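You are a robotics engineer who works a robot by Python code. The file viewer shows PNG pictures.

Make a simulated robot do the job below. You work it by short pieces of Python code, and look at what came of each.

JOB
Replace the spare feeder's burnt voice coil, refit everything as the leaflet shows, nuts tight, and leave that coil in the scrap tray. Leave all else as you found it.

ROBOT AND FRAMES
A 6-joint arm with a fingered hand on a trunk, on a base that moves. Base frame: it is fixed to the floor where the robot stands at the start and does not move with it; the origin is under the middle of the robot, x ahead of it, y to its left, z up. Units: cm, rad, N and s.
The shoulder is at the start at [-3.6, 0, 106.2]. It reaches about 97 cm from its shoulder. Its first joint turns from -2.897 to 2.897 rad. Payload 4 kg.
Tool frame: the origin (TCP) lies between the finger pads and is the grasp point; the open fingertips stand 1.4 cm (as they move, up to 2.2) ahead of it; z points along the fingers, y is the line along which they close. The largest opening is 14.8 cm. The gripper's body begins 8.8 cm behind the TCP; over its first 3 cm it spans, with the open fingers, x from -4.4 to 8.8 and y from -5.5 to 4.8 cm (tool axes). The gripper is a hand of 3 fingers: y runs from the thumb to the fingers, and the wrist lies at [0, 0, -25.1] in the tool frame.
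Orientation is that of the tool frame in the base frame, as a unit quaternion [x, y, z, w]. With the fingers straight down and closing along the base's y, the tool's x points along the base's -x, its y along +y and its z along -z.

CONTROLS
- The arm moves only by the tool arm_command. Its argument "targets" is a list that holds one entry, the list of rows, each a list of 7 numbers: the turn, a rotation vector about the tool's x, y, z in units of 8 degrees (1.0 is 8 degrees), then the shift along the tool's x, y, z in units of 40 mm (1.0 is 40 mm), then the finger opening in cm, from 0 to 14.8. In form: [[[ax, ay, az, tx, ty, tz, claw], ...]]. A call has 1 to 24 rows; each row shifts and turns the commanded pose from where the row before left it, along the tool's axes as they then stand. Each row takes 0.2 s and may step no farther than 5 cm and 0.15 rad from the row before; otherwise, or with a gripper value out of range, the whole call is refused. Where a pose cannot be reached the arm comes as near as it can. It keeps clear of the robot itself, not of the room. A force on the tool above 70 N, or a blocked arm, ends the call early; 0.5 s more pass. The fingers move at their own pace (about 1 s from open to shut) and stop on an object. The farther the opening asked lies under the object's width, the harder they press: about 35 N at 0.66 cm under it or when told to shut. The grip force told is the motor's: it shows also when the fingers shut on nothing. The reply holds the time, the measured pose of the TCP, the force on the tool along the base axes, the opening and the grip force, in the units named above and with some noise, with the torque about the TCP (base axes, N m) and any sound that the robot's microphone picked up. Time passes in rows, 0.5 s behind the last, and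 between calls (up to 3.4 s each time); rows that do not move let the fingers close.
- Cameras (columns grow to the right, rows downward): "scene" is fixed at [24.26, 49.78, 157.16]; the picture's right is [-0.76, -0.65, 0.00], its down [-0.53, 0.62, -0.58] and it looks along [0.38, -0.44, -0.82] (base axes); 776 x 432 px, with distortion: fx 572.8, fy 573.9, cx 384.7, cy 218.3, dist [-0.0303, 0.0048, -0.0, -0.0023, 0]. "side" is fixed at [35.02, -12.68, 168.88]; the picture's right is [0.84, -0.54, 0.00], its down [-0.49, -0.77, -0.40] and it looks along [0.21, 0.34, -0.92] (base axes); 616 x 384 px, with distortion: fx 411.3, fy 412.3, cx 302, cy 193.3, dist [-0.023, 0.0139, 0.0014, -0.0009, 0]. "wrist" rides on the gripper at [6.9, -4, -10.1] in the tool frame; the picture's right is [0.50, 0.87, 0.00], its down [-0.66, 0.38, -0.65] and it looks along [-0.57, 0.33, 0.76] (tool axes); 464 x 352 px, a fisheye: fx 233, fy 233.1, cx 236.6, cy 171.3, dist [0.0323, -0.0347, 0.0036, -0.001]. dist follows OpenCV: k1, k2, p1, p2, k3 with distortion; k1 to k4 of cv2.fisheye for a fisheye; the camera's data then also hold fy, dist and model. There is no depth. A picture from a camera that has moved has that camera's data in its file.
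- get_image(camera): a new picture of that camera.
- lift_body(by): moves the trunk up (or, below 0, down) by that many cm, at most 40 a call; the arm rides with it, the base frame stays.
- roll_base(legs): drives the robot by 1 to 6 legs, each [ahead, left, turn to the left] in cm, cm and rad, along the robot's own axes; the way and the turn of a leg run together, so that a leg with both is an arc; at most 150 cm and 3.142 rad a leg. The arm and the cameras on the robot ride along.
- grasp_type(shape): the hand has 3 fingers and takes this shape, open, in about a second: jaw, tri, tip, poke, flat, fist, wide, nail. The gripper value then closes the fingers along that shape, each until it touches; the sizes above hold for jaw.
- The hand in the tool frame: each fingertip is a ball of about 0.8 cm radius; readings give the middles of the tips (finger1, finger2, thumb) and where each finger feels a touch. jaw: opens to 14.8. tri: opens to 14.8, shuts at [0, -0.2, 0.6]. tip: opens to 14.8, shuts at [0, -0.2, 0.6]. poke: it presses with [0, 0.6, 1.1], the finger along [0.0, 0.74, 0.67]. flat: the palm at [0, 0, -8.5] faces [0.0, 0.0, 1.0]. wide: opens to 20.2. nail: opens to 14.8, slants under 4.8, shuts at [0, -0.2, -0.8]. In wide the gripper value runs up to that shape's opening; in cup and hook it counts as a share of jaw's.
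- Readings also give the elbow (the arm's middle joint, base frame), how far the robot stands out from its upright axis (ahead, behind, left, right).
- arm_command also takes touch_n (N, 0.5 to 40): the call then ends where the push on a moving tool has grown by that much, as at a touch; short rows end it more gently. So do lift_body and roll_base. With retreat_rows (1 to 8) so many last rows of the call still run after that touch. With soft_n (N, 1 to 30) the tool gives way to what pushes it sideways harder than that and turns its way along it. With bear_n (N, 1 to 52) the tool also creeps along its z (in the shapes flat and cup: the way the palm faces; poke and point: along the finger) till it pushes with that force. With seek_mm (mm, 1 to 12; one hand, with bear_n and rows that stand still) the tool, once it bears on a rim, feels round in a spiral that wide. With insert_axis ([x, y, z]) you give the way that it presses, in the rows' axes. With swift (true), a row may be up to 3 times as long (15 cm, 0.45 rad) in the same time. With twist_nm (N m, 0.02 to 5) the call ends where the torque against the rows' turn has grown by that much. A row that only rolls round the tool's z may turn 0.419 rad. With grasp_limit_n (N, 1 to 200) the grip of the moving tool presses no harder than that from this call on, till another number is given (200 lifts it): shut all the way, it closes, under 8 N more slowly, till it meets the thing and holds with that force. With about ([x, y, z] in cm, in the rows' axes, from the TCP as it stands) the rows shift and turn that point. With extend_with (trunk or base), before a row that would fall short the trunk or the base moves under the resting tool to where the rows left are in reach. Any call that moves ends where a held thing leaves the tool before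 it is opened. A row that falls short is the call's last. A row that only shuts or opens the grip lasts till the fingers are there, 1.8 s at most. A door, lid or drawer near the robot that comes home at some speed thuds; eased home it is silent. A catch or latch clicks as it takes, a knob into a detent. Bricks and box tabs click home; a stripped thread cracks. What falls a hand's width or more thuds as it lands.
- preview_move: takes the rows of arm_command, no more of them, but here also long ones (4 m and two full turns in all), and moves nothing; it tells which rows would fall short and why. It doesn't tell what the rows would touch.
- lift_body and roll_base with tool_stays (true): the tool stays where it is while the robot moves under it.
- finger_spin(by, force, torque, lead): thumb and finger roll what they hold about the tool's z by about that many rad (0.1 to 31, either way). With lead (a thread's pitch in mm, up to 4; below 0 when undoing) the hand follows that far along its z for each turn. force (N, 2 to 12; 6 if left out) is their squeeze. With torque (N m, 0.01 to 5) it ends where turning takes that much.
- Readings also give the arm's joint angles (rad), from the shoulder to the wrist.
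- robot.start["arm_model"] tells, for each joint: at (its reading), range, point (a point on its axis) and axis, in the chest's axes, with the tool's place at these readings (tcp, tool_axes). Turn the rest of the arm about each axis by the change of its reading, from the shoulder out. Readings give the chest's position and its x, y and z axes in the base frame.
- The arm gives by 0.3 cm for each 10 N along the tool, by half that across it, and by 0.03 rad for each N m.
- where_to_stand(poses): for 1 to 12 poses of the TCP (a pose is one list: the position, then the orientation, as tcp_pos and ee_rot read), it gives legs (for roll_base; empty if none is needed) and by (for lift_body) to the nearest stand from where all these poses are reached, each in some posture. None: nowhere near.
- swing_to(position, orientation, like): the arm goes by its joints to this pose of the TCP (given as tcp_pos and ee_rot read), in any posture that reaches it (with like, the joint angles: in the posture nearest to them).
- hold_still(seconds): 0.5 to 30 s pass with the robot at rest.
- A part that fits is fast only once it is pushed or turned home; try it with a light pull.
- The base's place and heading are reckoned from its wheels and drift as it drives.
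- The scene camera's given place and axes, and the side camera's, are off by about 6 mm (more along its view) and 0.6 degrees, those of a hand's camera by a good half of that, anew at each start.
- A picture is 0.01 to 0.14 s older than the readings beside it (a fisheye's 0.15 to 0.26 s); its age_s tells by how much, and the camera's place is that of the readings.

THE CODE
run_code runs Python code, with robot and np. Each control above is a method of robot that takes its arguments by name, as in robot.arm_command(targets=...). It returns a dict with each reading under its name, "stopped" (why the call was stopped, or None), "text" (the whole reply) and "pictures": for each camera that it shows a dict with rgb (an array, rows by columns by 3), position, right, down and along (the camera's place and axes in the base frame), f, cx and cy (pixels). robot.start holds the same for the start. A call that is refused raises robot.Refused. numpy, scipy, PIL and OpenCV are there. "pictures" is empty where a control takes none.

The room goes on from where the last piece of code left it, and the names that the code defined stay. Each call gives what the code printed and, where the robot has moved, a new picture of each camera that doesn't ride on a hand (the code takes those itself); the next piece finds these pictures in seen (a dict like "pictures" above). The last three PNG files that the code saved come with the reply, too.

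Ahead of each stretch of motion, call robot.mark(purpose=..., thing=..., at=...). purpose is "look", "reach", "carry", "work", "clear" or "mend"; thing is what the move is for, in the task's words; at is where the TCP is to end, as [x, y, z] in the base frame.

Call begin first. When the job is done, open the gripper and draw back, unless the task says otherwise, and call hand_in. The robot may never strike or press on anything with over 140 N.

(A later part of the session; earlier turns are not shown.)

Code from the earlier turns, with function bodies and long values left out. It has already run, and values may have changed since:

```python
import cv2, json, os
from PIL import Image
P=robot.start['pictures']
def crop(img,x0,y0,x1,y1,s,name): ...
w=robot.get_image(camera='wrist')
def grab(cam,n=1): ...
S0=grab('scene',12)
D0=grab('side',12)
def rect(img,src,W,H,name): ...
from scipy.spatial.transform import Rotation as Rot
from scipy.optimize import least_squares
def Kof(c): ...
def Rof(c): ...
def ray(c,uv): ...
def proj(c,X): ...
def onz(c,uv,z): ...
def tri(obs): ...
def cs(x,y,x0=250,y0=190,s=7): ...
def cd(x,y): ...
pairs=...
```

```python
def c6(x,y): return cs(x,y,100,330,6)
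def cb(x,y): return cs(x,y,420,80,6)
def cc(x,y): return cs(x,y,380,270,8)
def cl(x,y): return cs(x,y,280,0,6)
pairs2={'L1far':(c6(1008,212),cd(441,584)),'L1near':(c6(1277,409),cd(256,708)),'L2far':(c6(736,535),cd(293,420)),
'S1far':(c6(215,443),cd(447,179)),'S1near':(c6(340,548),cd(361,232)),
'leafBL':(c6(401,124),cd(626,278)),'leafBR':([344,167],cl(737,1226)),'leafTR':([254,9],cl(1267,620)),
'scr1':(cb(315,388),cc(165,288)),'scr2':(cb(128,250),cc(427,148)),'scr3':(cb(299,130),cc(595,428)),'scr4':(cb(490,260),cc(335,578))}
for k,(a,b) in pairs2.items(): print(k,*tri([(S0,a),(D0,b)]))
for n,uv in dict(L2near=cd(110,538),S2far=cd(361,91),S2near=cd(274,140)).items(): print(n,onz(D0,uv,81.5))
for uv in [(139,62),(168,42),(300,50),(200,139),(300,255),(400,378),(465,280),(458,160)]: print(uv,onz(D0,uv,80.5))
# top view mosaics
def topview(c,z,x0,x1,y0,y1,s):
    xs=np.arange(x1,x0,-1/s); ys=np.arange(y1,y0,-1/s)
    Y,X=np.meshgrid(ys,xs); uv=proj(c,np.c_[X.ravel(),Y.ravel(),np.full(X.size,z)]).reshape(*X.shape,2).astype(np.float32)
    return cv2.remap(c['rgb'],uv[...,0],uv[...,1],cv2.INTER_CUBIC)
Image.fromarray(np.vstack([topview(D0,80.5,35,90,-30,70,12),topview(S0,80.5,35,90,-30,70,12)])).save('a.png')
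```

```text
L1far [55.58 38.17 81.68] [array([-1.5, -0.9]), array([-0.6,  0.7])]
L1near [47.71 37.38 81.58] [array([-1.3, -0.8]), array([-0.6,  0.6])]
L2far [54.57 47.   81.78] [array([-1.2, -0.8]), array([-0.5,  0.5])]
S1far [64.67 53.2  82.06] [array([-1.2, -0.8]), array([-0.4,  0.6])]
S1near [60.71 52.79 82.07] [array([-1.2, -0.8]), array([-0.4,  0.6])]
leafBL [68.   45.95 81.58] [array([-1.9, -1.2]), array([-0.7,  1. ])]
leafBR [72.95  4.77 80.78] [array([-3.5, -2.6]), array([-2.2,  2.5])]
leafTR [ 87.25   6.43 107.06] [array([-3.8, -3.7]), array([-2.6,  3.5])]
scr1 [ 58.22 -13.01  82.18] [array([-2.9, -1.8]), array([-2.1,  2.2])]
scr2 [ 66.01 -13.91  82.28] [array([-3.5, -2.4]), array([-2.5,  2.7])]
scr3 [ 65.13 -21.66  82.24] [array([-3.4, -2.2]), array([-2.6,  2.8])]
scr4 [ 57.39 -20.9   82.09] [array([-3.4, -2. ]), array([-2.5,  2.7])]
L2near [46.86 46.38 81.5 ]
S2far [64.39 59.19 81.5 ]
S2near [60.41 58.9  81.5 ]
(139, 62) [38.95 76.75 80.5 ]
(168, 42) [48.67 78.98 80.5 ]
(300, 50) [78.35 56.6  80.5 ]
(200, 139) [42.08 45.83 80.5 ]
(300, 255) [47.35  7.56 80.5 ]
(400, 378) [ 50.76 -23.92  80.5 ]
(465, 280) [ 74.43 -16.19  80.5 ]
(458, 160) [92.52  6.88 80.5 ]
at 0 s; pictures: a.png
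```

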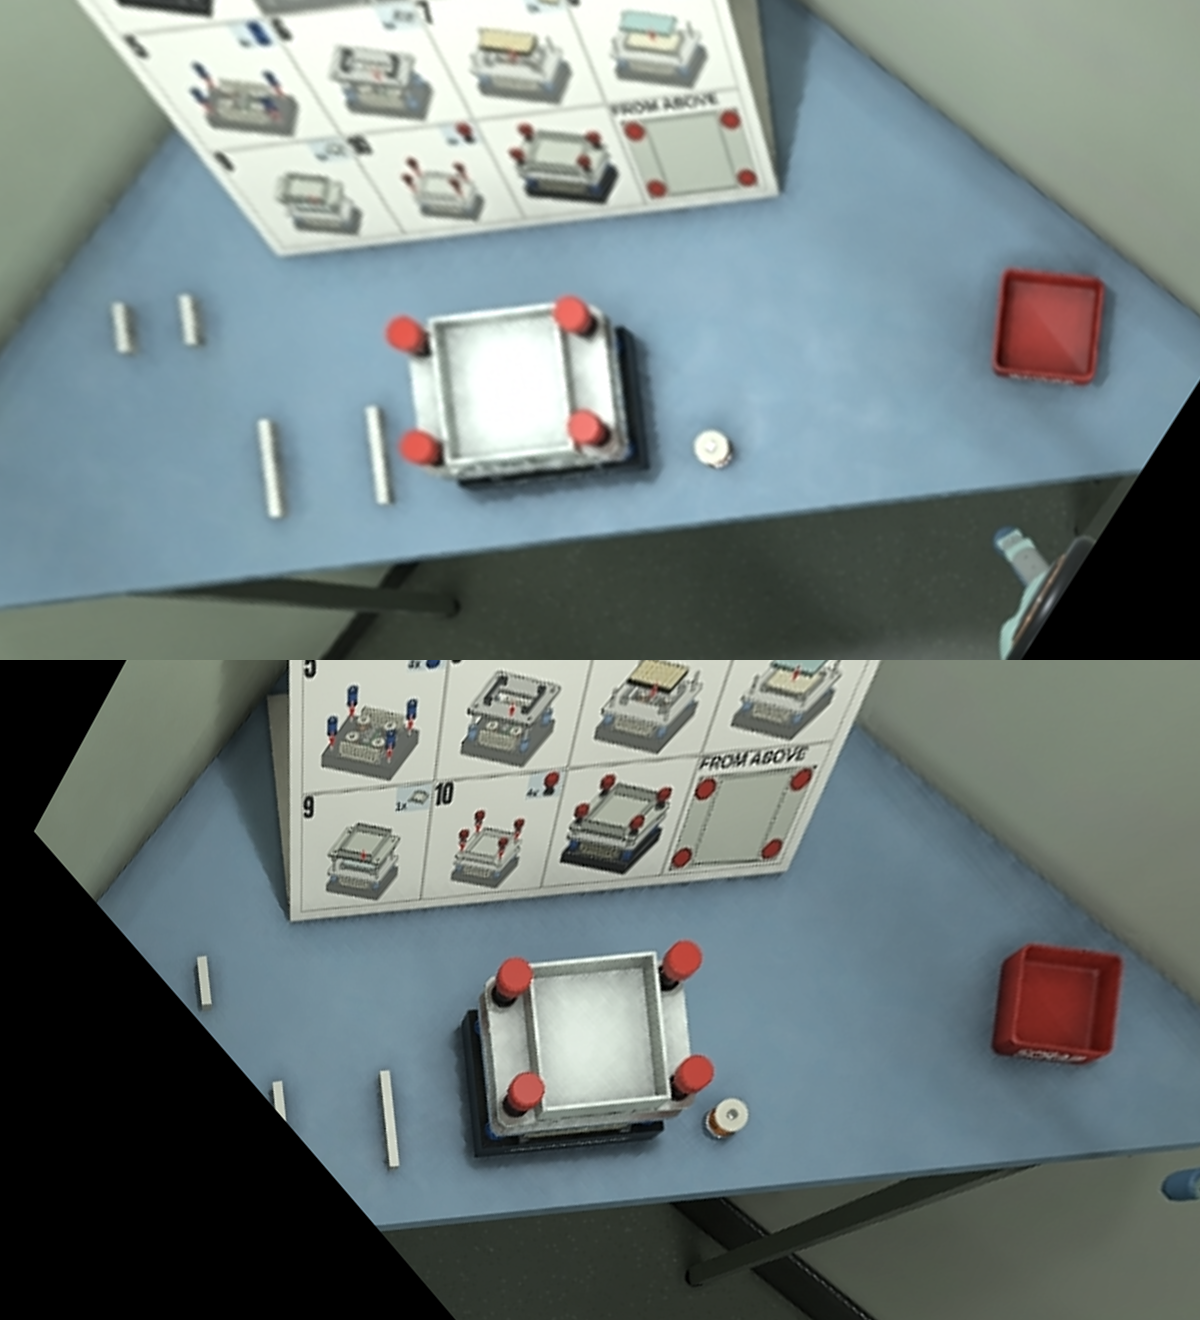

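```python
R0=np.diag([-1.,1,-1])
def Ryaw(psi): return Rot.from_euler('z',psi).as_matrix()@R0
class St: pass
st=St(); st.p=np.array(robot.start['tcp_pos'],float); st.R=Rot.from_quat(robot.start['ee_rot']).as_matrix(); st.g=14.8; st.last=robot.start
LOG=[]
def meas(r=None):
    r=r or st.last
    return np.array(r['tcp_pos'],float),Rot.from_quat(r['ee_rot']).as_matrix()
def yawof(R): 
    M=R@R0.T; return np.arctan2(M[1,0]-M[0,1],M[0,0]+M[1,1])
def sync():
    st.p,st.R=meas()
def show(r,full=False):
    p,R=meas(r)
    ex=[l for l in r['text'].split('\n') if not l.startswith(('time_s','tcp_pos','ee_rot','ft_force','moment','finger_gap','grasp_force','shape','fingertips','joint angles','elbow','trunk','robot x','stands out','chest'))]
    print('t',r['time_s'],'p',p,'yaw %.1f'%np.degrees(yawof(R)),'z',np.round(R[:,2],3).tolist(),'F',r['ft_force'],'M',r['moment'],'gap',r['finger_gap'],'gf',r['grasp_force'],'stop',r['stopped'],ex)
    if full: print('  tips',r['fingertips'],'j',r['joint angles'])
def rows_from(poses,p=None,R=None):
    p=st.p.copy() if p is None else p; R=st.R.copy() if R is None else R; rows=[]
    for (q,Q,g) in poses:
        t=R.T@(q-p); w=Rot.from_matrix(R.T@Q).as_rotvec()
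        rows.append([*(w/np.radians(8)),*(t/4.),float(np.clip(g,0,25))]); p,R=q,Q
    return [[float(x) for x in r] for r in rows]
def send(poses,full=False,**kw):
    r=None
    for i in range(0,len(poses),24):
        ch=poses[i:i+24]
        r=robot.arm_command(targets=[rows_from(ch)],**kw); st.last=r; LOG.append({k:v for k,v in r.items() if k!='pictures'})
        st.p,st.R,st.g=ch[-1][0].copy(),ch[-1][1].copy(),ch[-1][2]
        if r['stopped'] or 'bear_n' in kw or 'soft_n' in kw:
            sync()
            if r['stopped']: break
    show(r,full); return r
def plan(wps,psi=None,g=None,v=3.5,w=0.13,blend=2.5,Rt=None,span=(0,1),gspan=(0,1),nmin=1,ease=True):
    # smooth path through the way points (corners rounded), turning and opening on the way
    P=[st.p.copy()]+[np.array(q,float) for q in wps]
    pts=[P[0]]
    for i in range(1,len(P)-1):
        a,b,c=P[i-1],P[i],P[i+1]; la,lc=np.linalg.norm(a-b),np.linalg.norm(c-b)
        d1=min(blend,la*(0.9 if i==1 else 0.5));d2=min(blend,lc*(0.9 if i==len(P)-2 else 0.5))
        A=b+(a-b)/max(la,1e-9)*d1;C=b+(c-b)/max(lc,1e-9)*d2
        for t in np.linspace(0,1,12): pts.append((1-t)**2*A+2*t*(1-t)*b+t*t*C)
    pts.append(P[-1]); pts=np.array(pts)
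    s=np.r_[0,np.cumsum(np.linalg.norm(np.diff(pts,axis=0),axis=1))]; L=s[-1]
    if Rt is None: Rt=st.R if psi is None else Ryaw(psi)
    rv=Rot.from_matrix(st.R.T@Rt).as_rotvec(); g1=st.g if g is None else g
    n=max(nmin,int(np.ceil(L/v)),int(np.ceil(np.linalg.norm(rv)/w)))
    while True:
        u=np.arange(n+1)/n
        if ease and n>=4:
            vel=np.minimum(1,np.minimum(np.arange(n)+.7,np.arange(n)[::-1]+.5)/2.2); u=np.r_[0,np.cumsum(vel)]/vel.sum()
        a=np.clip((u-span[0])/(span[1]-span[0]),0,1)
        if np.diff(u).max()*L<=v*1.001 and np.diff(a).max()*np.linalg.norm(rv)<=w*1.001: break
        n+=1
    b=np.clip((u-gspan[0])/(gspan[1]-gspan[0]),0,1)
    return [(np.array([np.interp(u[i]*L,s,pts[:,k]) for k in range(3)]),st.R@Rot.from_rotvec(rv*a[i]).as_matrix(),st.g+(g1-st.g)*b[i]) for i in range(1,n+1)]
W=[]
def wshot(n=3,name='c.png',s=3):
    p=grab('wrist',n); p['tcp']=meas(); p['tips']=np.array(st.last['fingertips']); W.append(p)
    if name: Image.fromarray(cv2.resize(p['rgb'],None,fx=s,fy=s,interpolation=cv2.INTER_CUBIC)).save(name)
    print('W',len(W)-1,p['position']); return p
wshot(6,None)
PSI=np.radians(6.4)
robot.mark(purpose='reach',thing='near right nut',at=[51.8,17.2,91.4])
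r=robot.grasp_type(shape='tip'); st.last=r; show(r,True)
r=send(plan([[47,6,99]],psi=PSI,g=10),full=True)
wshot(6)
```

```text
W 0 [ 28.81 -22.12 105.6 ]
t 0.9 p [ 35.82 -18.03  95.52] yaw 0.0 z [0.0, 0.0, -1.0] F [0.6, 0.1, -0.2] M [-0.01, 0.01, 0.01] gap 14.79 gf 0.1 stop None []
  tips [[7.13, 4.13, 0.56], [-7.13, 4.16, 0.62], [-0.05, -8.22, 0.62]] j [0.463, 0.15, 0.0, 1.99, 0.103, 0.848, -2.096]
t 3.2 p [46.96  5.93 99.1 ] yaw 6.2 z [-0.004, -0.002, -1.0] F [1.0, -0.9, 0.3] M [-0.01, 0.03, 0.0] gap 10.13 gf 0.1 stop None ["joints allow a turn about the tool's z of: [4.538, -1.396]"]
  tips [[5.04, 2.95, 0.6], [-4.99, 2.98, 0.69], [0.03, -5.8, 0.71]] j [-0.127, 0.265, 0.0, 1.667, -0.028, 1.04, -1.539]
W 1 [ 40.48   1.25 109.17]
at 3 s; pictures: scene, side, c.png
```

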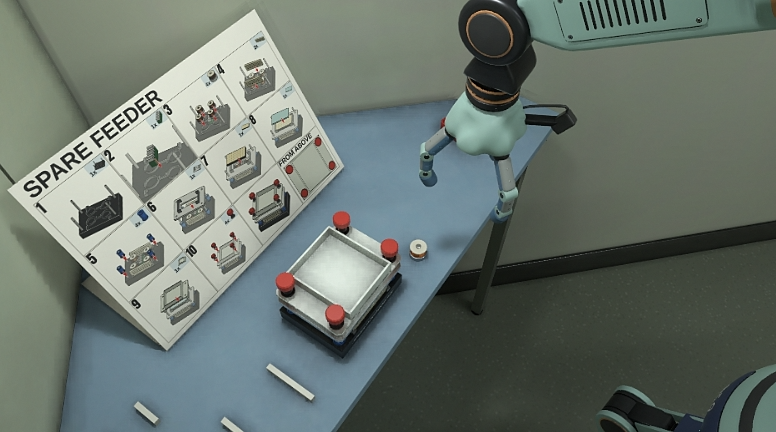

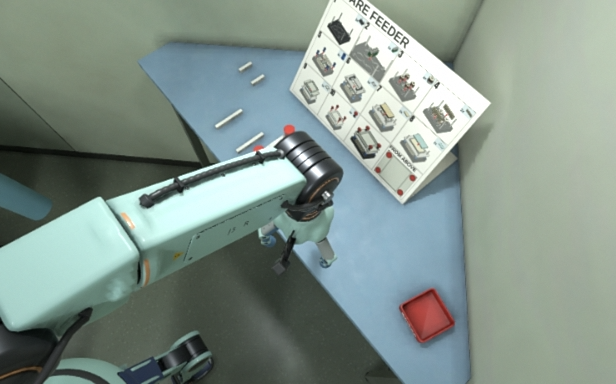

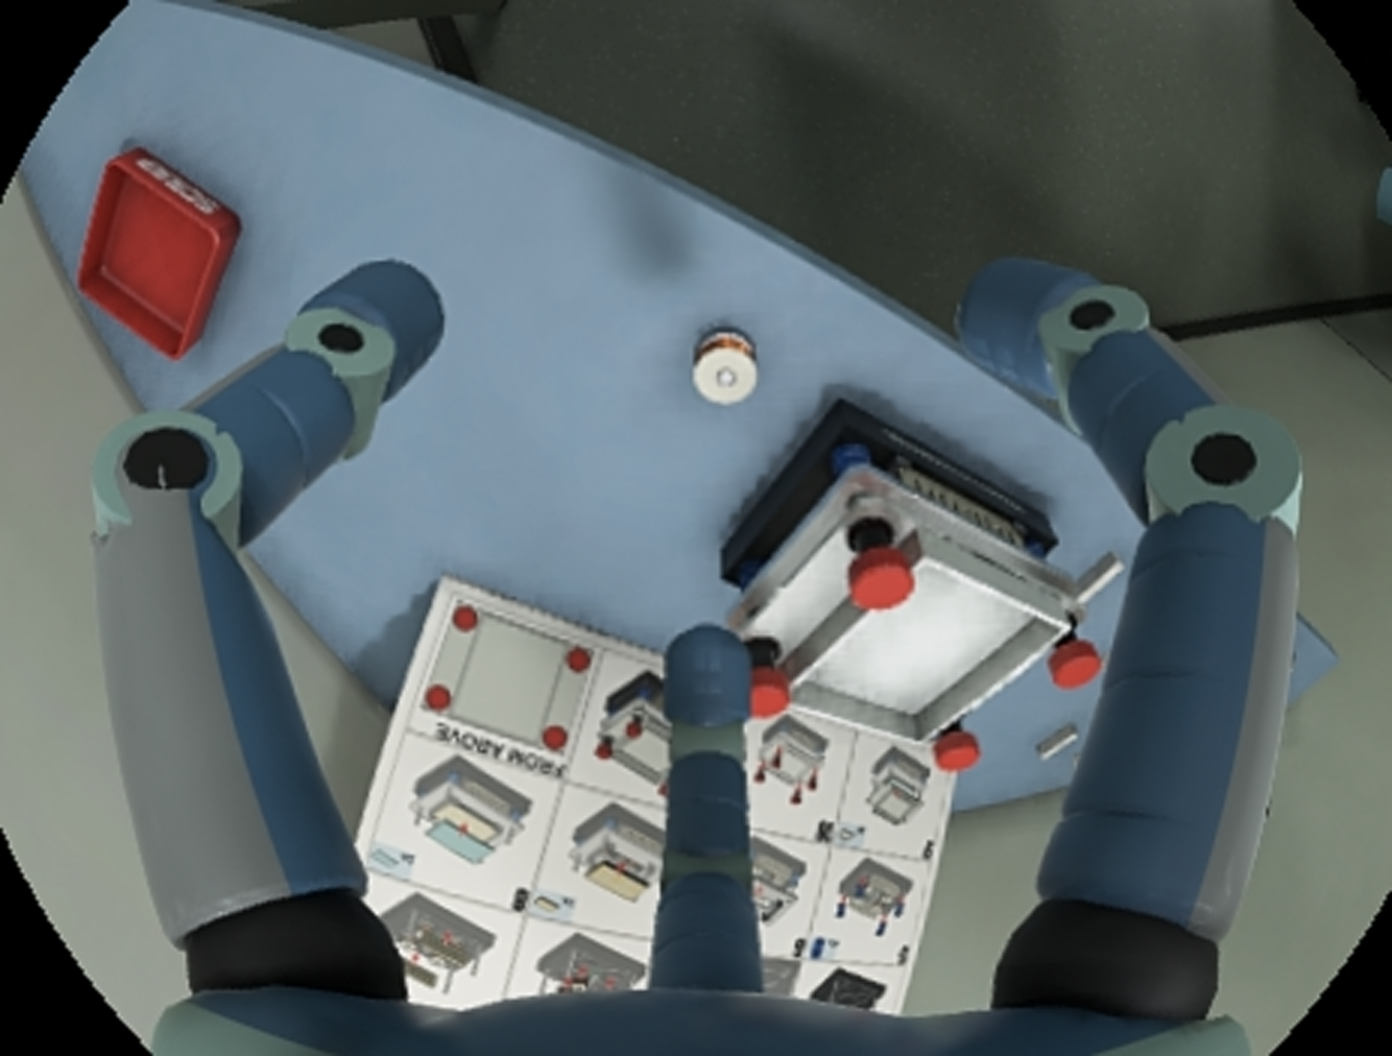

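```python
S1=grab('scene',6); D1=grab('side',6)
r=send(plan([[51.0,15.5,97],[51.6,17.1,94.0]],g=5.0),full=True)
wshot(6)
S2=grab('scene',6)
crop(S2['rgb'],250,130,470,380,6,'a.png')
```

```text
t 4.9 p [51.54 17.08 94.18] yaw 6.2 z [-0.004, -0.0, -1.0] F [-0.6, 0.6, 0.7] M [0.0, -0.02, 0.01] gap 4.91 gf 0.1 stop None ["joints allow a turn about the tool's z of: [4.363, -1.571]"]
  tips [[2.71, 1.58, 0.65], [-2.72, 1.64, 0.6], [0.03, -3.25, 0.57]] j [-0.316, 0.497, 0.0, 1.435, -0.063, 1.047, -1.337]
W 2 [ 45.06  12.32 104.3 ]
at 5 s; pictures: scene, side, c.png, a.png
```

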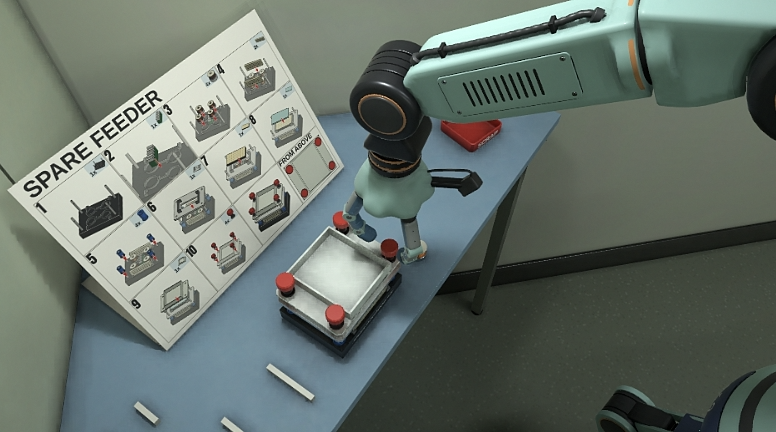

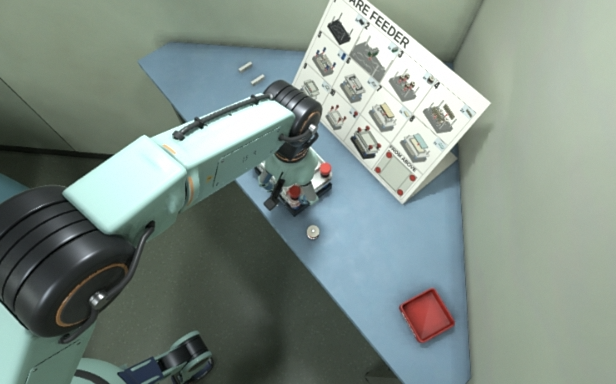

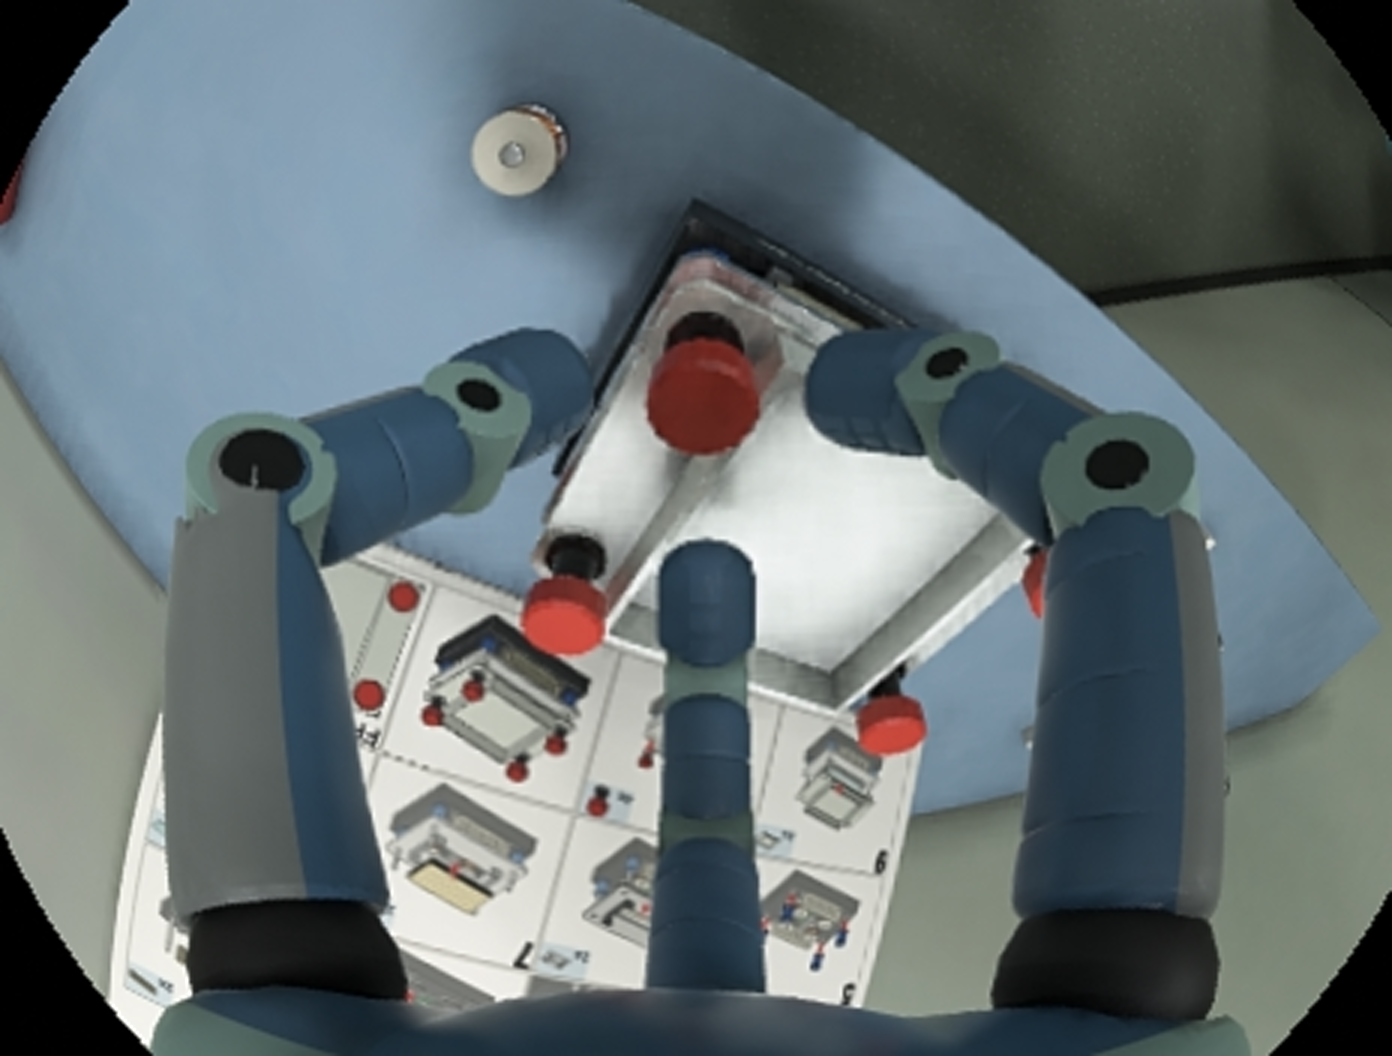

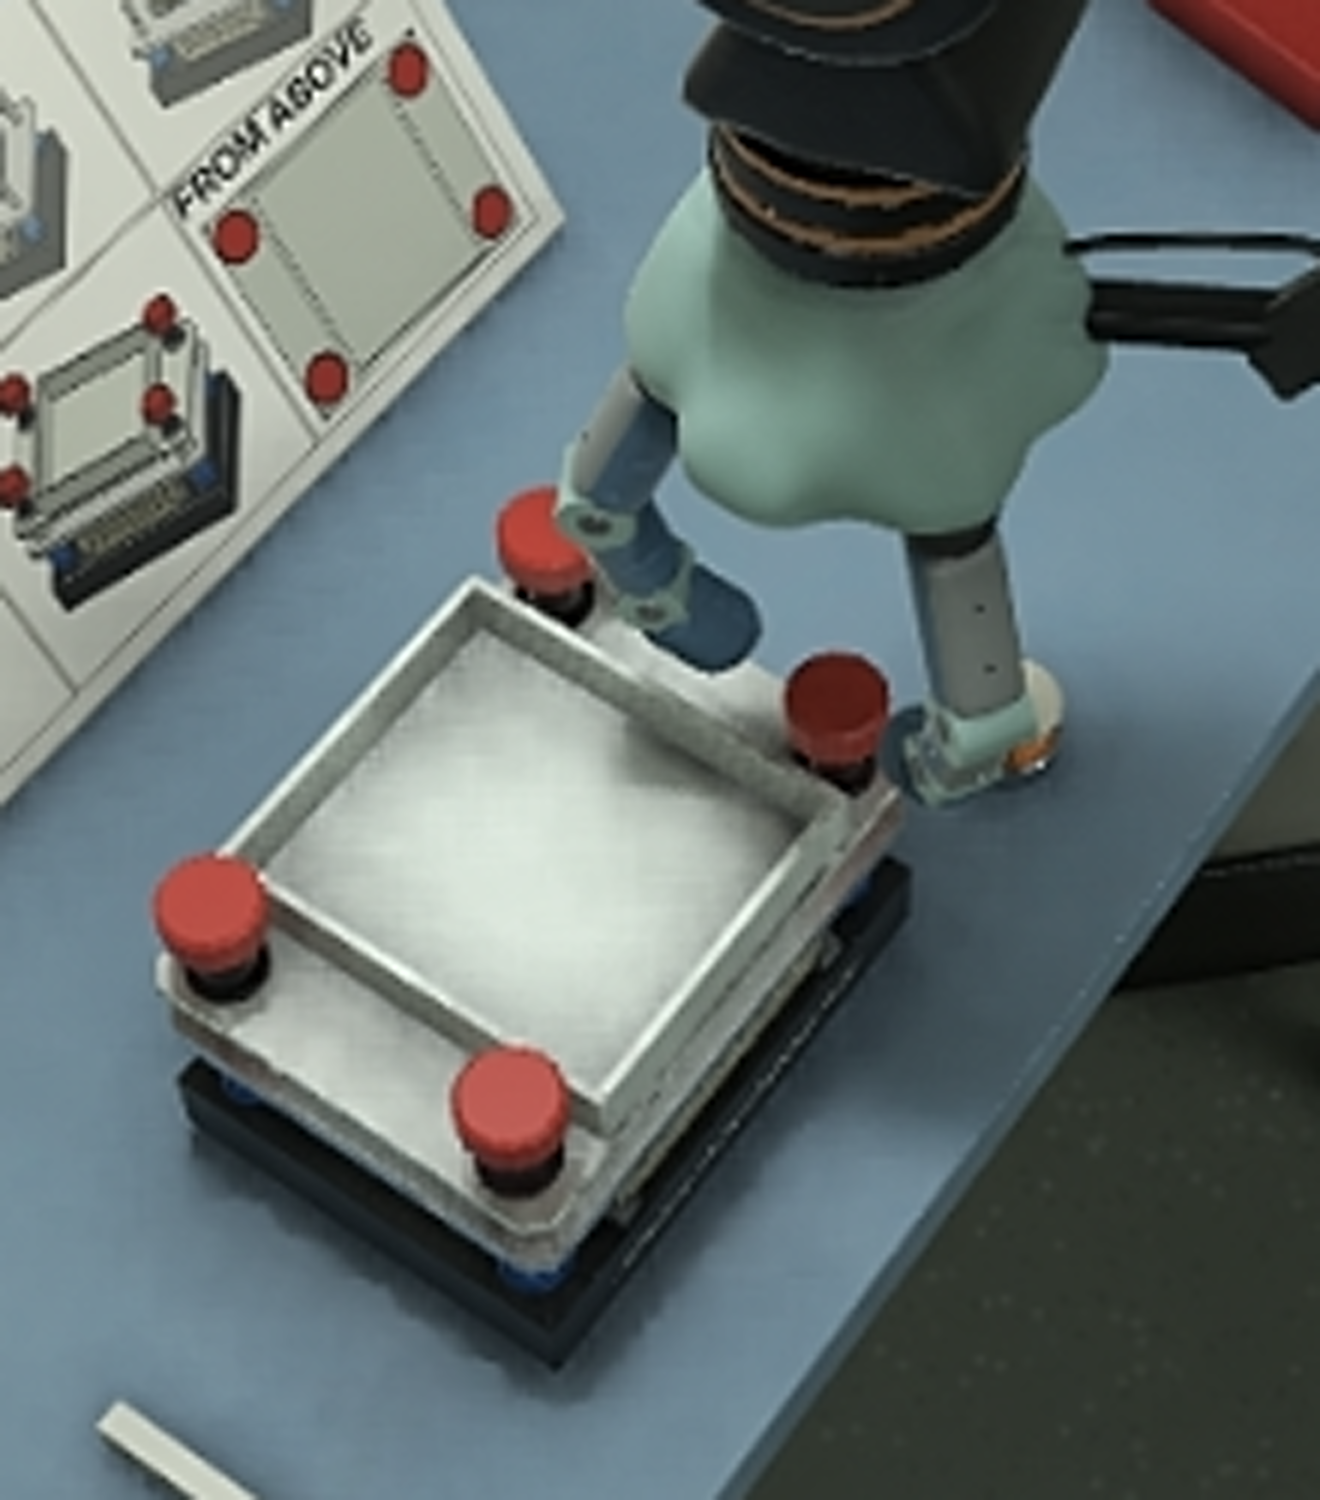

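```python
def contour(val,seed,rad,frac=0.5,up=8,bg=None,fg=None):
    x,y=int(round(seed[0])),int(round(seed[1])); x0,y0=max(0,x-rad),max(0,y-rad)
    sub=val[y0:y+rad+1,x0:x+rad+1].astype(np.float32)
    big=cv2.resize(sub,None,fx=up,fy=up,interpolation=cv2.INTER_CUBIC)
    sx,sy=int((seed[0]-x0+.5)*up),int((seed[1]-y0+.5)*up)
    f=np.median(big[sy-up:sy+up,sx-up:sx+up]) if fg is None else fg; b=np.percentile(sub,25) if bg is None else bg
    m=(big>b+frac*(f-b)).astype(np.uint8)
    cn,_=cv2.findContours(m,cv2.RETR_EXTERNAL,cv2.CHAIN_APPROX_NONE)
    c=max(cn,key=lambda c:cv2.pointPolygonTest(c,(sx,sy),True))[:,0,:].astype(float)
    c=c[np.linspace(0,len(c)-1,41).astype(int)[:-1]]
    return (c+.5)/up-.5+[x0,y0]
def red(c): f=c['f32']; return f[...,0]-(f[...,1]+f[...,2])/2
def yel(c): f=c['f32']; return f[...,0]
def w3(x,y): return [(x+.5)/3-.5,(y+.5)/3-.5]
def nrm(c,uv):
    uv=np.array(uv,float).reshape(-1,1,2)
    if c['model']=='fisheye': n=cv2.fisheye.undistortPoints(uv,Kof(c),np.array(c['dist'],float)).reshape(-1,2)
    else: n=cv2.undistortPoints(uv,Kof(c),np.array(c['dist'],float)).reshape(-1,2)
    d=np.c_[n,np.ones(len(n))]; return d/np.linalg.norm(d,axis=1,keepdims=True)
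V={'S':S0,'D':D0,'W0':W[0],'W1':W[1],'W2':W[2]}
KN=[]  # view, nut, contour
seeds={'S':dict(FR=cs(640,205),NR=cs(977,400),FL=cs(246,640),NL=cs(595,870)),'D':dict(FR=cd(879,830),NR=cd(663,990),FL=cd(625,560),NL=cd(412,706)),
'W0':dict(NR=[328.5,295.5]),'W1':dict(NR=w3(881,578),NL=w3(1075,664),FL=w3(956,750)),'W2':dict(NR=w3(704,396),FR=w3(565,615),FL=w3(891,725))}
tiles=[]
def tile(c,pts,rad,size=240,pts2=None):
    m=np.round(pts.mean(0)).astype(int); s=size/(2*rad)
    M=np.float32([[s,0,size/2-s*m[0]],[0,s,size/2-s*m[1]]]); im=cv2.warpAffine(c['rgb'],M,(size,size),flags=cv2.INTER_CUBIC)
    for q in pts: cv2.circle(im,tuple(int(round(t)) for t in (M@np.r_[q,1])),1,(0,255,0),-1)
    if pts2 is not None:
        for q in pts2: cv2.circle(im,tuple(int(round(t)) for t in (M@np.r_[q,1])),1,(255,255,0),-1)
    return im
def sheet(tiles,name,nc=6):
    while len(tiles)%nc: tiles=tiles+[tiles[0]*0]
    Image.fromarray(np.vstack([np.hstack(tiles[i:i+nc]) for i in range(0,len(tiles),nc)])).save(name)
for v,d in seeds.items():
    for n,s in d.items():
        rad=28 if v=='W2' else 16
        c=contour(red(V[v]),s,rad,bg=0); KN.append((v,n,c)); tiles.append(tile(V[v],c,rad))
PT=[]
def cen(c): return np.array(cv2.fitEllipse(c.astype(np.float32))[0])
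dots={'S':[cs(410,70,250,130,6),cs(490,213,250,130,6),cs(327,378,250,130,6),cs(236,236,250,130,6)],
'D':[cl(795,1068),cl(720,1154),cl(587,1019),cl(654,929)],
'W1':[w3(437,696),w3(465,618),w3(578,659),w3(555,737)],'W2':[None,None,w3(403,597),w3(369,695)],'W0':[None,None,[274.5,281.5],[270.5,300.5]]}
for v,l in dots.items():
    for i,s in enumerate(l):
        if s is None: continue
        c=contour(red(V[v]),s,8,bg=0); PT.append((v,'dot%d'%i,cen(c),0.25)); tiles.append(tile(V[v],c,8))
for v,s in {'S':cs(1150,380),'W1':w3(712,385),'W2':w3(490,160),'D':cd(780,1250),'W0':[323,236]}.items():
    f=V[v]['f32']; c=contour(f[...,1]*0.5+f[...,0]*0.5,s,30 if v=='W2' else 18); tiles.append(tile(V[v],c,20))
sheet(tiles,'a.png')
```

```text
at 5 s; pictures: a.png
```

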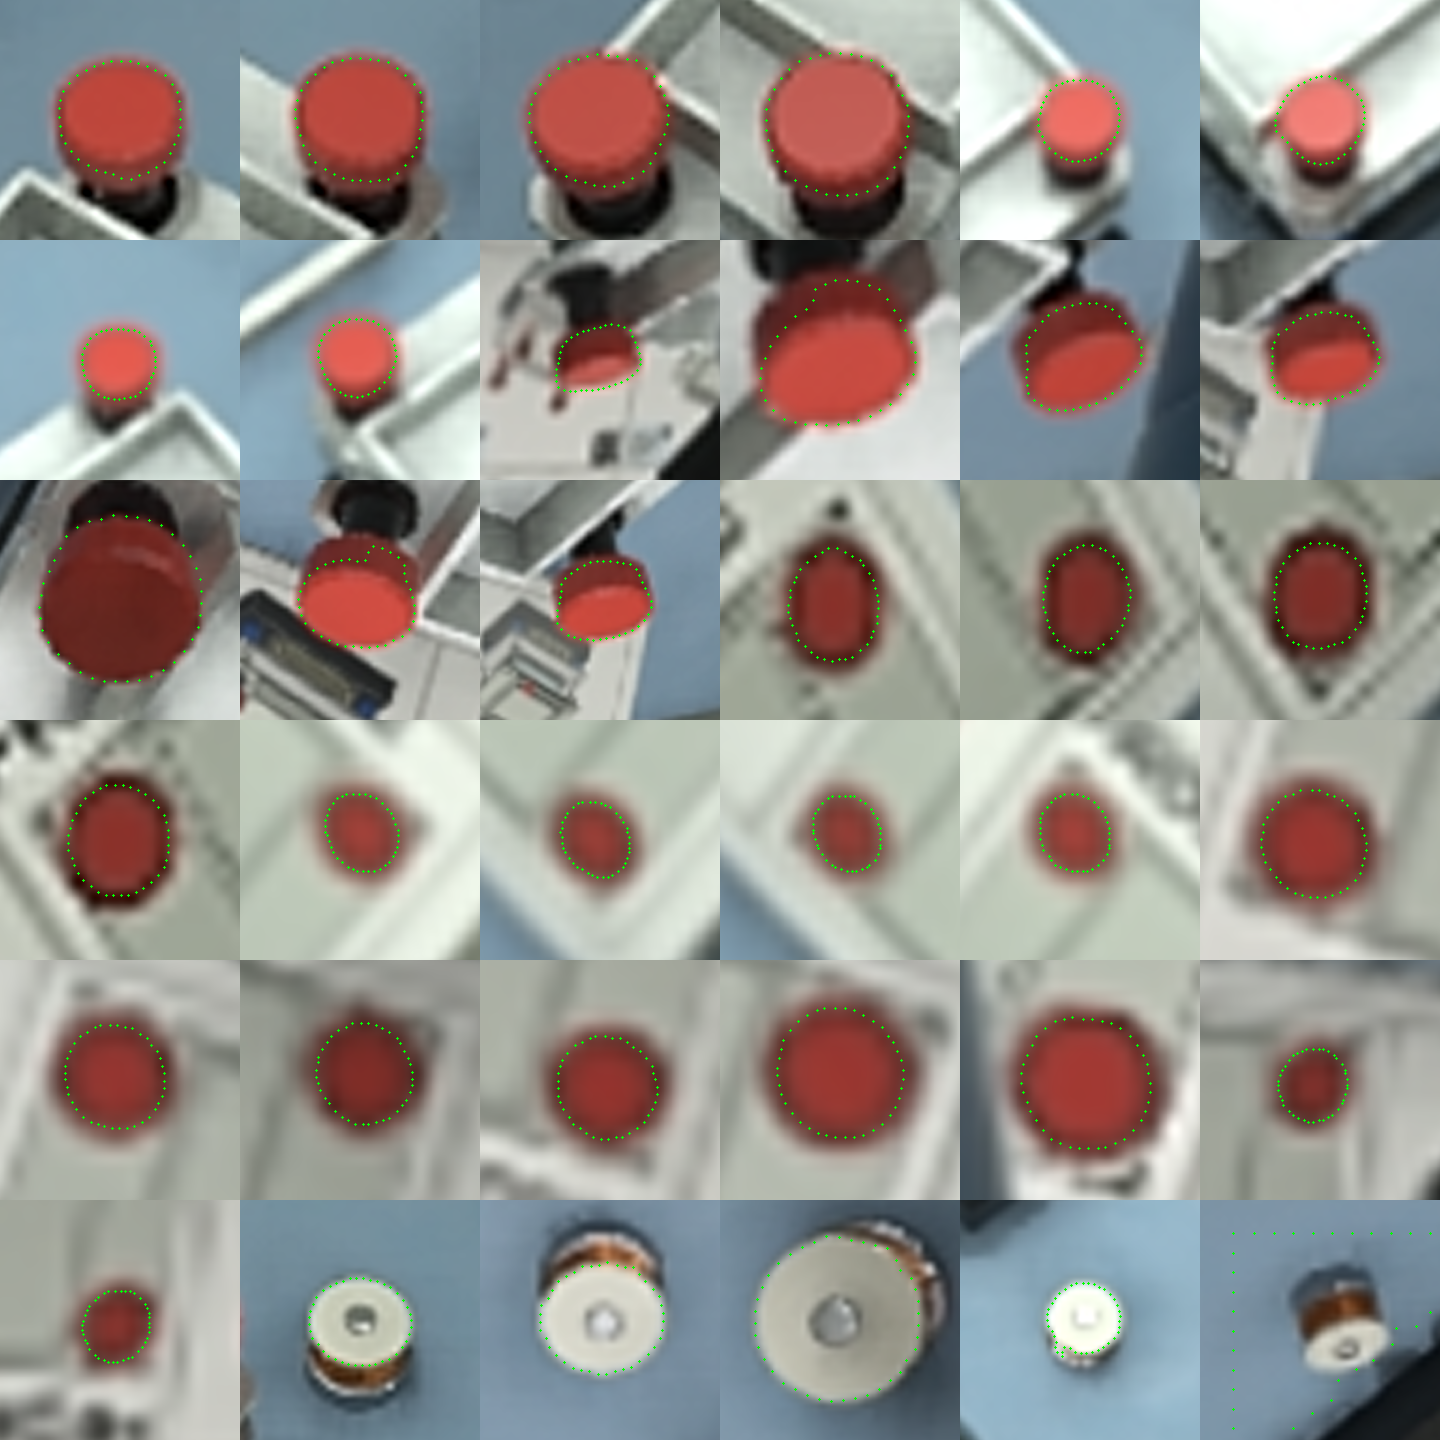

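```python
def redr(c): f=c['f32']; return (f[...,0]-(f[...,1]+f[...,2])/2)/(f[...,0]+25)
KN=[];tiles=[]
for v,d in seeds.items():
    for n,s in d.items():
        rad=28 if v=='W2' else 16
        c=contour(redr(V[v]),s,rad,bg=0,frac=0.55); KN.append((v,n,c)); tiles.append(tile(V[v],c,rad))
CI=[]
for v,s in {'S':cs(1150,380),'W1':w3(712,385),'W2':w3(490,160)}.items():
    f=V[v]['f32']; c=contour(f[...,1]*0.5+f[...,0]*0.5,s,30 if v=='W2' else 18); CI.append((v,'coil',c))
PT+=[('D','coil',np.array(cd(793,1268)),0.5),('W0','coil',np.array([647/2-.25,470/2-.25]),0.7)]
for k in ['L1far','L1near','L2far','S1far','S1near','leafBL','leafBR','leafTR','scr1','scr2','scr3','scr4']:
    PT+=[('S',k,np.array(pairs2[k][0]),0.6),('D',k,np.array(pairs2[k][1]),0.6)]
PT+=[('W1','leafBR',np.array(w3(444,575)),0.6),('W1','S1near',np.array(w3(1040,751)),1.0),('W1','L1near',np.array(w3(1116,560)),1.0)]
sheet(tiles,'a.png')
def corr(c,dp,dr):
    c2=dict(c); Rm=Rof(c); Rn=(Rm.T@Rot.from_rotvec(dr).as_matrix()).T
    c2['position']=np.array(c['position'])+Rm.T@dp; c2['right'],c2['down'],c2['along']=Rn; return c2
def cylres(pos,D,cx,cy,zt,h,r):
    a=pos[:2]+D[:,:2]*((zt-pos[2])/D[:,2:3])-[cx,cy]; b=pos[:2]+D[:,:2]*((zt-h-pos[2])/D[:,2:3])-[cx,cy]
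    e=b-a; t=np.clip(-(a*e).sum(1)/np.maximum((e*e).sum(1),1e-12),0,1); q=a+e*t[:,None]; d=np.linalg.norm(q,axis=1)
    n=q/d[:,None]; k=np.sqrt(1+((n*D[:,:2]).sum(1)/D[:,2])**2)
    return (d-r)/k
class BA:
    def __init__(s): s.x={}; s.pr={}
    def add(s,n,v,sig=None):
        if n not in s.x: s.x[n]=np.array(v,float).ravel()
        if sig is not None: s.pr[n]=(np.array(v,float).ravel(),np.array(sig,float))
    def solve(s,fun):
        names=list(s.x); idx=np.cumsum([0]+[len(s.x[n]) for n in names])
        un=lambda x:{n:x[idx[i]:idx[i+1]] for i,n in enumerate(names)}
        def f(x):
            X=un(x); return np.concatenate(fun(X)+[(X[n]-m)/sg for n,(m,sg) in s.pr.items()])
        o=least_squares(f,np.concatenate([s.x[n] for n in names]),loss='soft_l1',f_scale=2.0,x_scale='jac',max_nfev=40)
        s.x=un(o.x); C=np.linalg.pinv(o.jac.T@o.jac); s.sd=un(np.sqrt(np.diag(C))); return o
ba=BA()
ba.add('S',np.zeros(6),[.5,.5,.9,.009,.009,.009]); ba.add('D',np.zeros(6),[.5,.5,.9,.009,.009,.009]); ba.add('W',np.zeros(6),[.25,.25,.35,.005,.005,.005])
ba.add('feed',[55.2,23.7,PSI,4.13,6.12,91.2,1.2,0.8]); ba.add('coil',[51.9,10.1,82.5]); ba.add('coilr',[1.3])
SG={'NR':(-1,-1),'FR':(1,-1),'FL':(1,1),'NL':(-1,1)}
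def nutxy(f,n):
    u,v=SG[n][0]*f[3],SG[n][1]*f[4]; c,s=np.cos(f[2]),np.sin(f[2]); return np.array([f[0]+c*u-s*v,f[1]+s*u+c*v])
def cam(v,X=None):
    X=X or ba.x; k=v[0]; d=X[k].copy()
    if 'n'+v in X: d=d+X['n'+v]
    return corr(V[v],d[:3],d[3:])
def setup():
    for v in V:
        if v[0]=='W': ba.add('n'+v,np.zeros(6),[.025]*3+[.001]*3)
    for n in set(p[1] for p in PT):
        if n not in ba.x: ba.add(n,tri([(cam(p[0]),p[2]) for p in PT if p[1]==n])[0])
    global KNn,CIn,PTn
    KNn=[nrm(V[v],c) for v,n,c in KN]; CIn=[nrm(V[v],c) for v,n,c in CI]; PTn=[nrm(V[p[0]],p[2])[0] for p in PT]
EXTRA=[]
def fun(X):
    C={v:cam(v,X) for v in V}; Rm={v:Rof(C[v]) for v in V}; out=[]; f=X['feed']
    for (v,n,c),d in zip(KN,KNn):
        pos=C[v]['position']; xy=nutxy(f,n); dist=np.linalg.norm(pos-[*xy,f[5]])
        out.append(cylres(pos,d@Rm[v],*xy,f[5],f[7],f[6])/dist*C[v]['f']/1.2)
    for (v,n,c),d in zip(CI,CIn):
        pos=C[v]['position']; dist=np.linalg.norm(pos-X[n])
        out.append(cylres(pos,d@Rm[v],*X[n],0,X['coilr'][0])/dist*C[v]['f']/0.8)
    for (v,n,uv,sg),d in zip(PT,PTn):
        y=Rm[v]@(X[n]-C[v]['position']); y/=np.linalg.norm(y); out.append((y-d)*C[v]['f']/sg)
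    for e in EXTRA: out+=e(X,C)
    return out
setup(); o=ba.solve(fun); print(o.cost,len(o.fun))
np.set_printoptions(precision=3)
for n in ba.x: print(n,ba.x[n],ba.sd[n])
for n in SG: print(n,nutxy(ba.x['feed'],n))
```

```text
864.4980839457194 891
S [-0.072 -0.193  0.418  0.004 -0.004 -0.024] [0.355 0.319 0.487 0.003 0.004 0.004]
D [-0.01   0.057  1.72  -0.002 -0.003 -0.004] [0.36  0.335 0.511 0.004 0.004 0.004]
W [-0.084 -0.119  0.489 -0.004  0.005 -0.009] [0.225 0.232 0.385 0.003 0.004 0.004]
feed [55.091 23.606  0.127  4.134  6.101 91.389  1.167  1.021] [0.29  0.272 0.005 0.027 0.038 0.359 0.013 0.039]
coil [51.957 10.087 83.157] [0.3   0.263 0.377]
coilr [1.283] [0.011]
nW0 [ 0.039 -0.015 -0.031 -0.005  0.027 -0.001] [0.036 0.027 0.032 0.002 0.008 0.001]
nW1 [-0.111 -0.035  0.022  0.004 -0.005  0.   ] [0.071 0.032 0.028 0.002 0.002 0.001]
nW2 [ 0.01   0.075  0.009 -0.     0.     0.001] [0.025 0.051 0.025 0.001 0.001 0.001]
scr2 [ 65.917 -13.122  83.409] [0.396 0.327 0.491]
S1far [64.294 53.028 81.518] [0.396 0.411 0.544]
dot1 [73.241  7.42  83.265] [0.362 0.291 0.41 ]
L1near [47.575 36.9   81.591] [0.317 0.315 0.434]
leafBL [67.628 45.826 81.167] [0.392 0.383 0.522]
dot2 [72.348 14.621 83.204] [0.351 0.294 0.402]
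leafBR [72.608  5.246 81.473] [0.394 0.299 0.452]
scr1 [ 58.253 -12.299  83.529] [0.366 0.317 0.476]
dot0 [75.726  7.738 87.466] [0.362 0.293 0.396]
S1near [60.498 52.54  81.415] [0.384 0.402 0.543]
L2far [54.262 46.621 81.571] [0.351 0.361 0.515]
leafTR [ 87.27    7.117 106.679] [0.416 0.325 0.394]
dot3 [74.8   14.943 87.449] [0.351 0.297 0.39 ]
L1far [55.331 37.85  81.695] [0.338 0.329 0.483]
scr4 [ 57.459 -19.912  83.695] [0.382 0.343 0.499]
scr3 [ 65.081 -20.606  83.616] [0.412 0.35  0.512]
NR [51.764 17.03 ]
FR [59.966 18.079]
FL [58.418 30.181]
NL [50.216 29.132]
at 5 s; pictures: a.png
```

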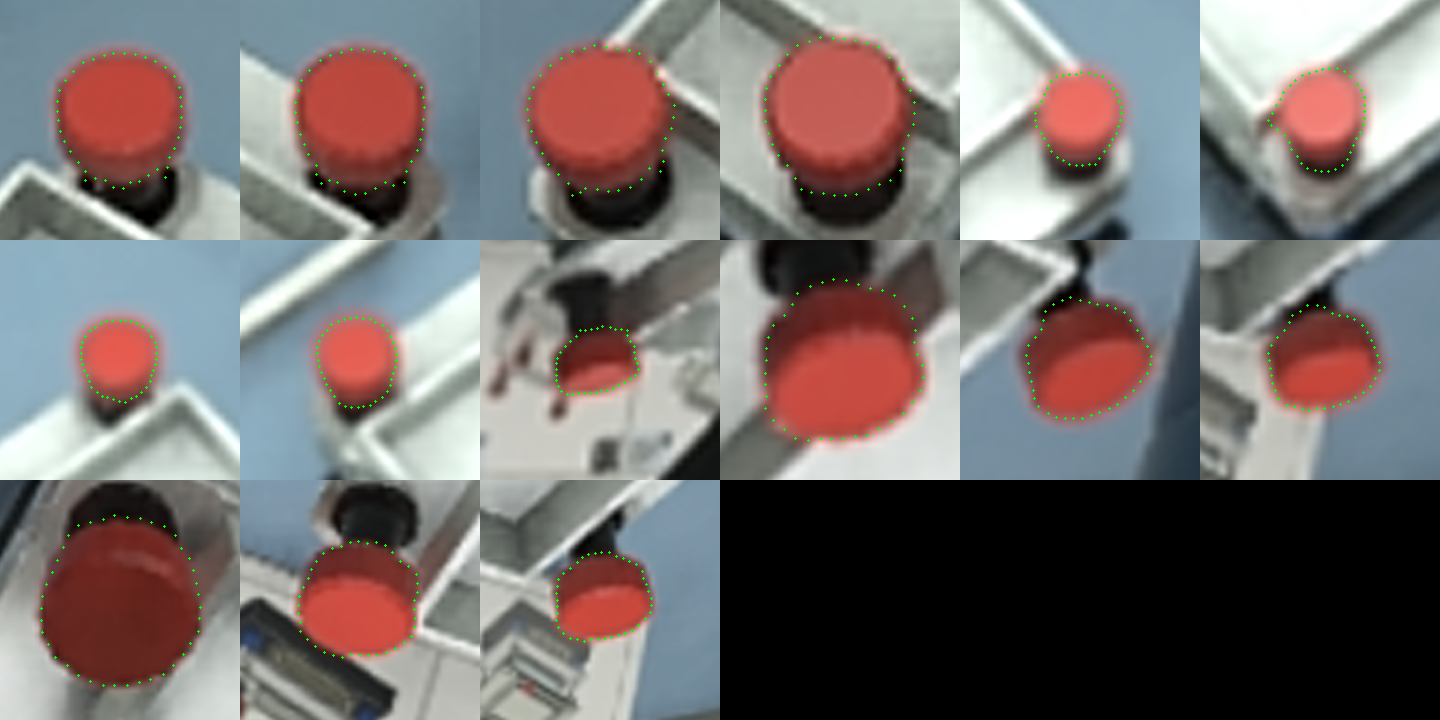

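```python
def report():
    out=fun(ba.x); i=0
    for (v,n,c) in KN+CI: print(v,n,'rms %.2f'%np.sqrt((out[i]**2).mean()),end=' | '); i+=1
    print()
    for (v,n,uv,sg) in PT:
        e=proj(cam(v),ba.x[n])-uv
        if np.abs(e).max()>0.7: print(v,n,e.round(1),end=' | ')
    print()
report()
crop(W[0]['rgb'],230,200,380,340,8,'a.png')
```

```text
S FR rms 0.34 | S NR rms 0.43 | S FL rms 0.31 | S NL rms 0.48 | D FR rms 0.43 | D NR rms 0.51 | D FL rms 0.47 | D NL rms 0.39 | W0 NR rms 9.13 | W1 NR rms 0.56 | W1 NL rms 0.46 | W1 FL rms 0.45 | W2 NR rms 0.74 | W2 FR rms 0.52 | W2 FL rms 0.39 | S coil rms 0.37 | W1 coil rms 0.27 | W2 coil rms 0.40 | 
W0 dot2 [-5.   0.5] | W0 dot3 [-4.9  0.1] | W0 coil [-6.3  4.2] | D leafBR [-0.9  0.2] | W1 S1near [10.2 -6.8] |
at 5 s; pictures: a.png
```

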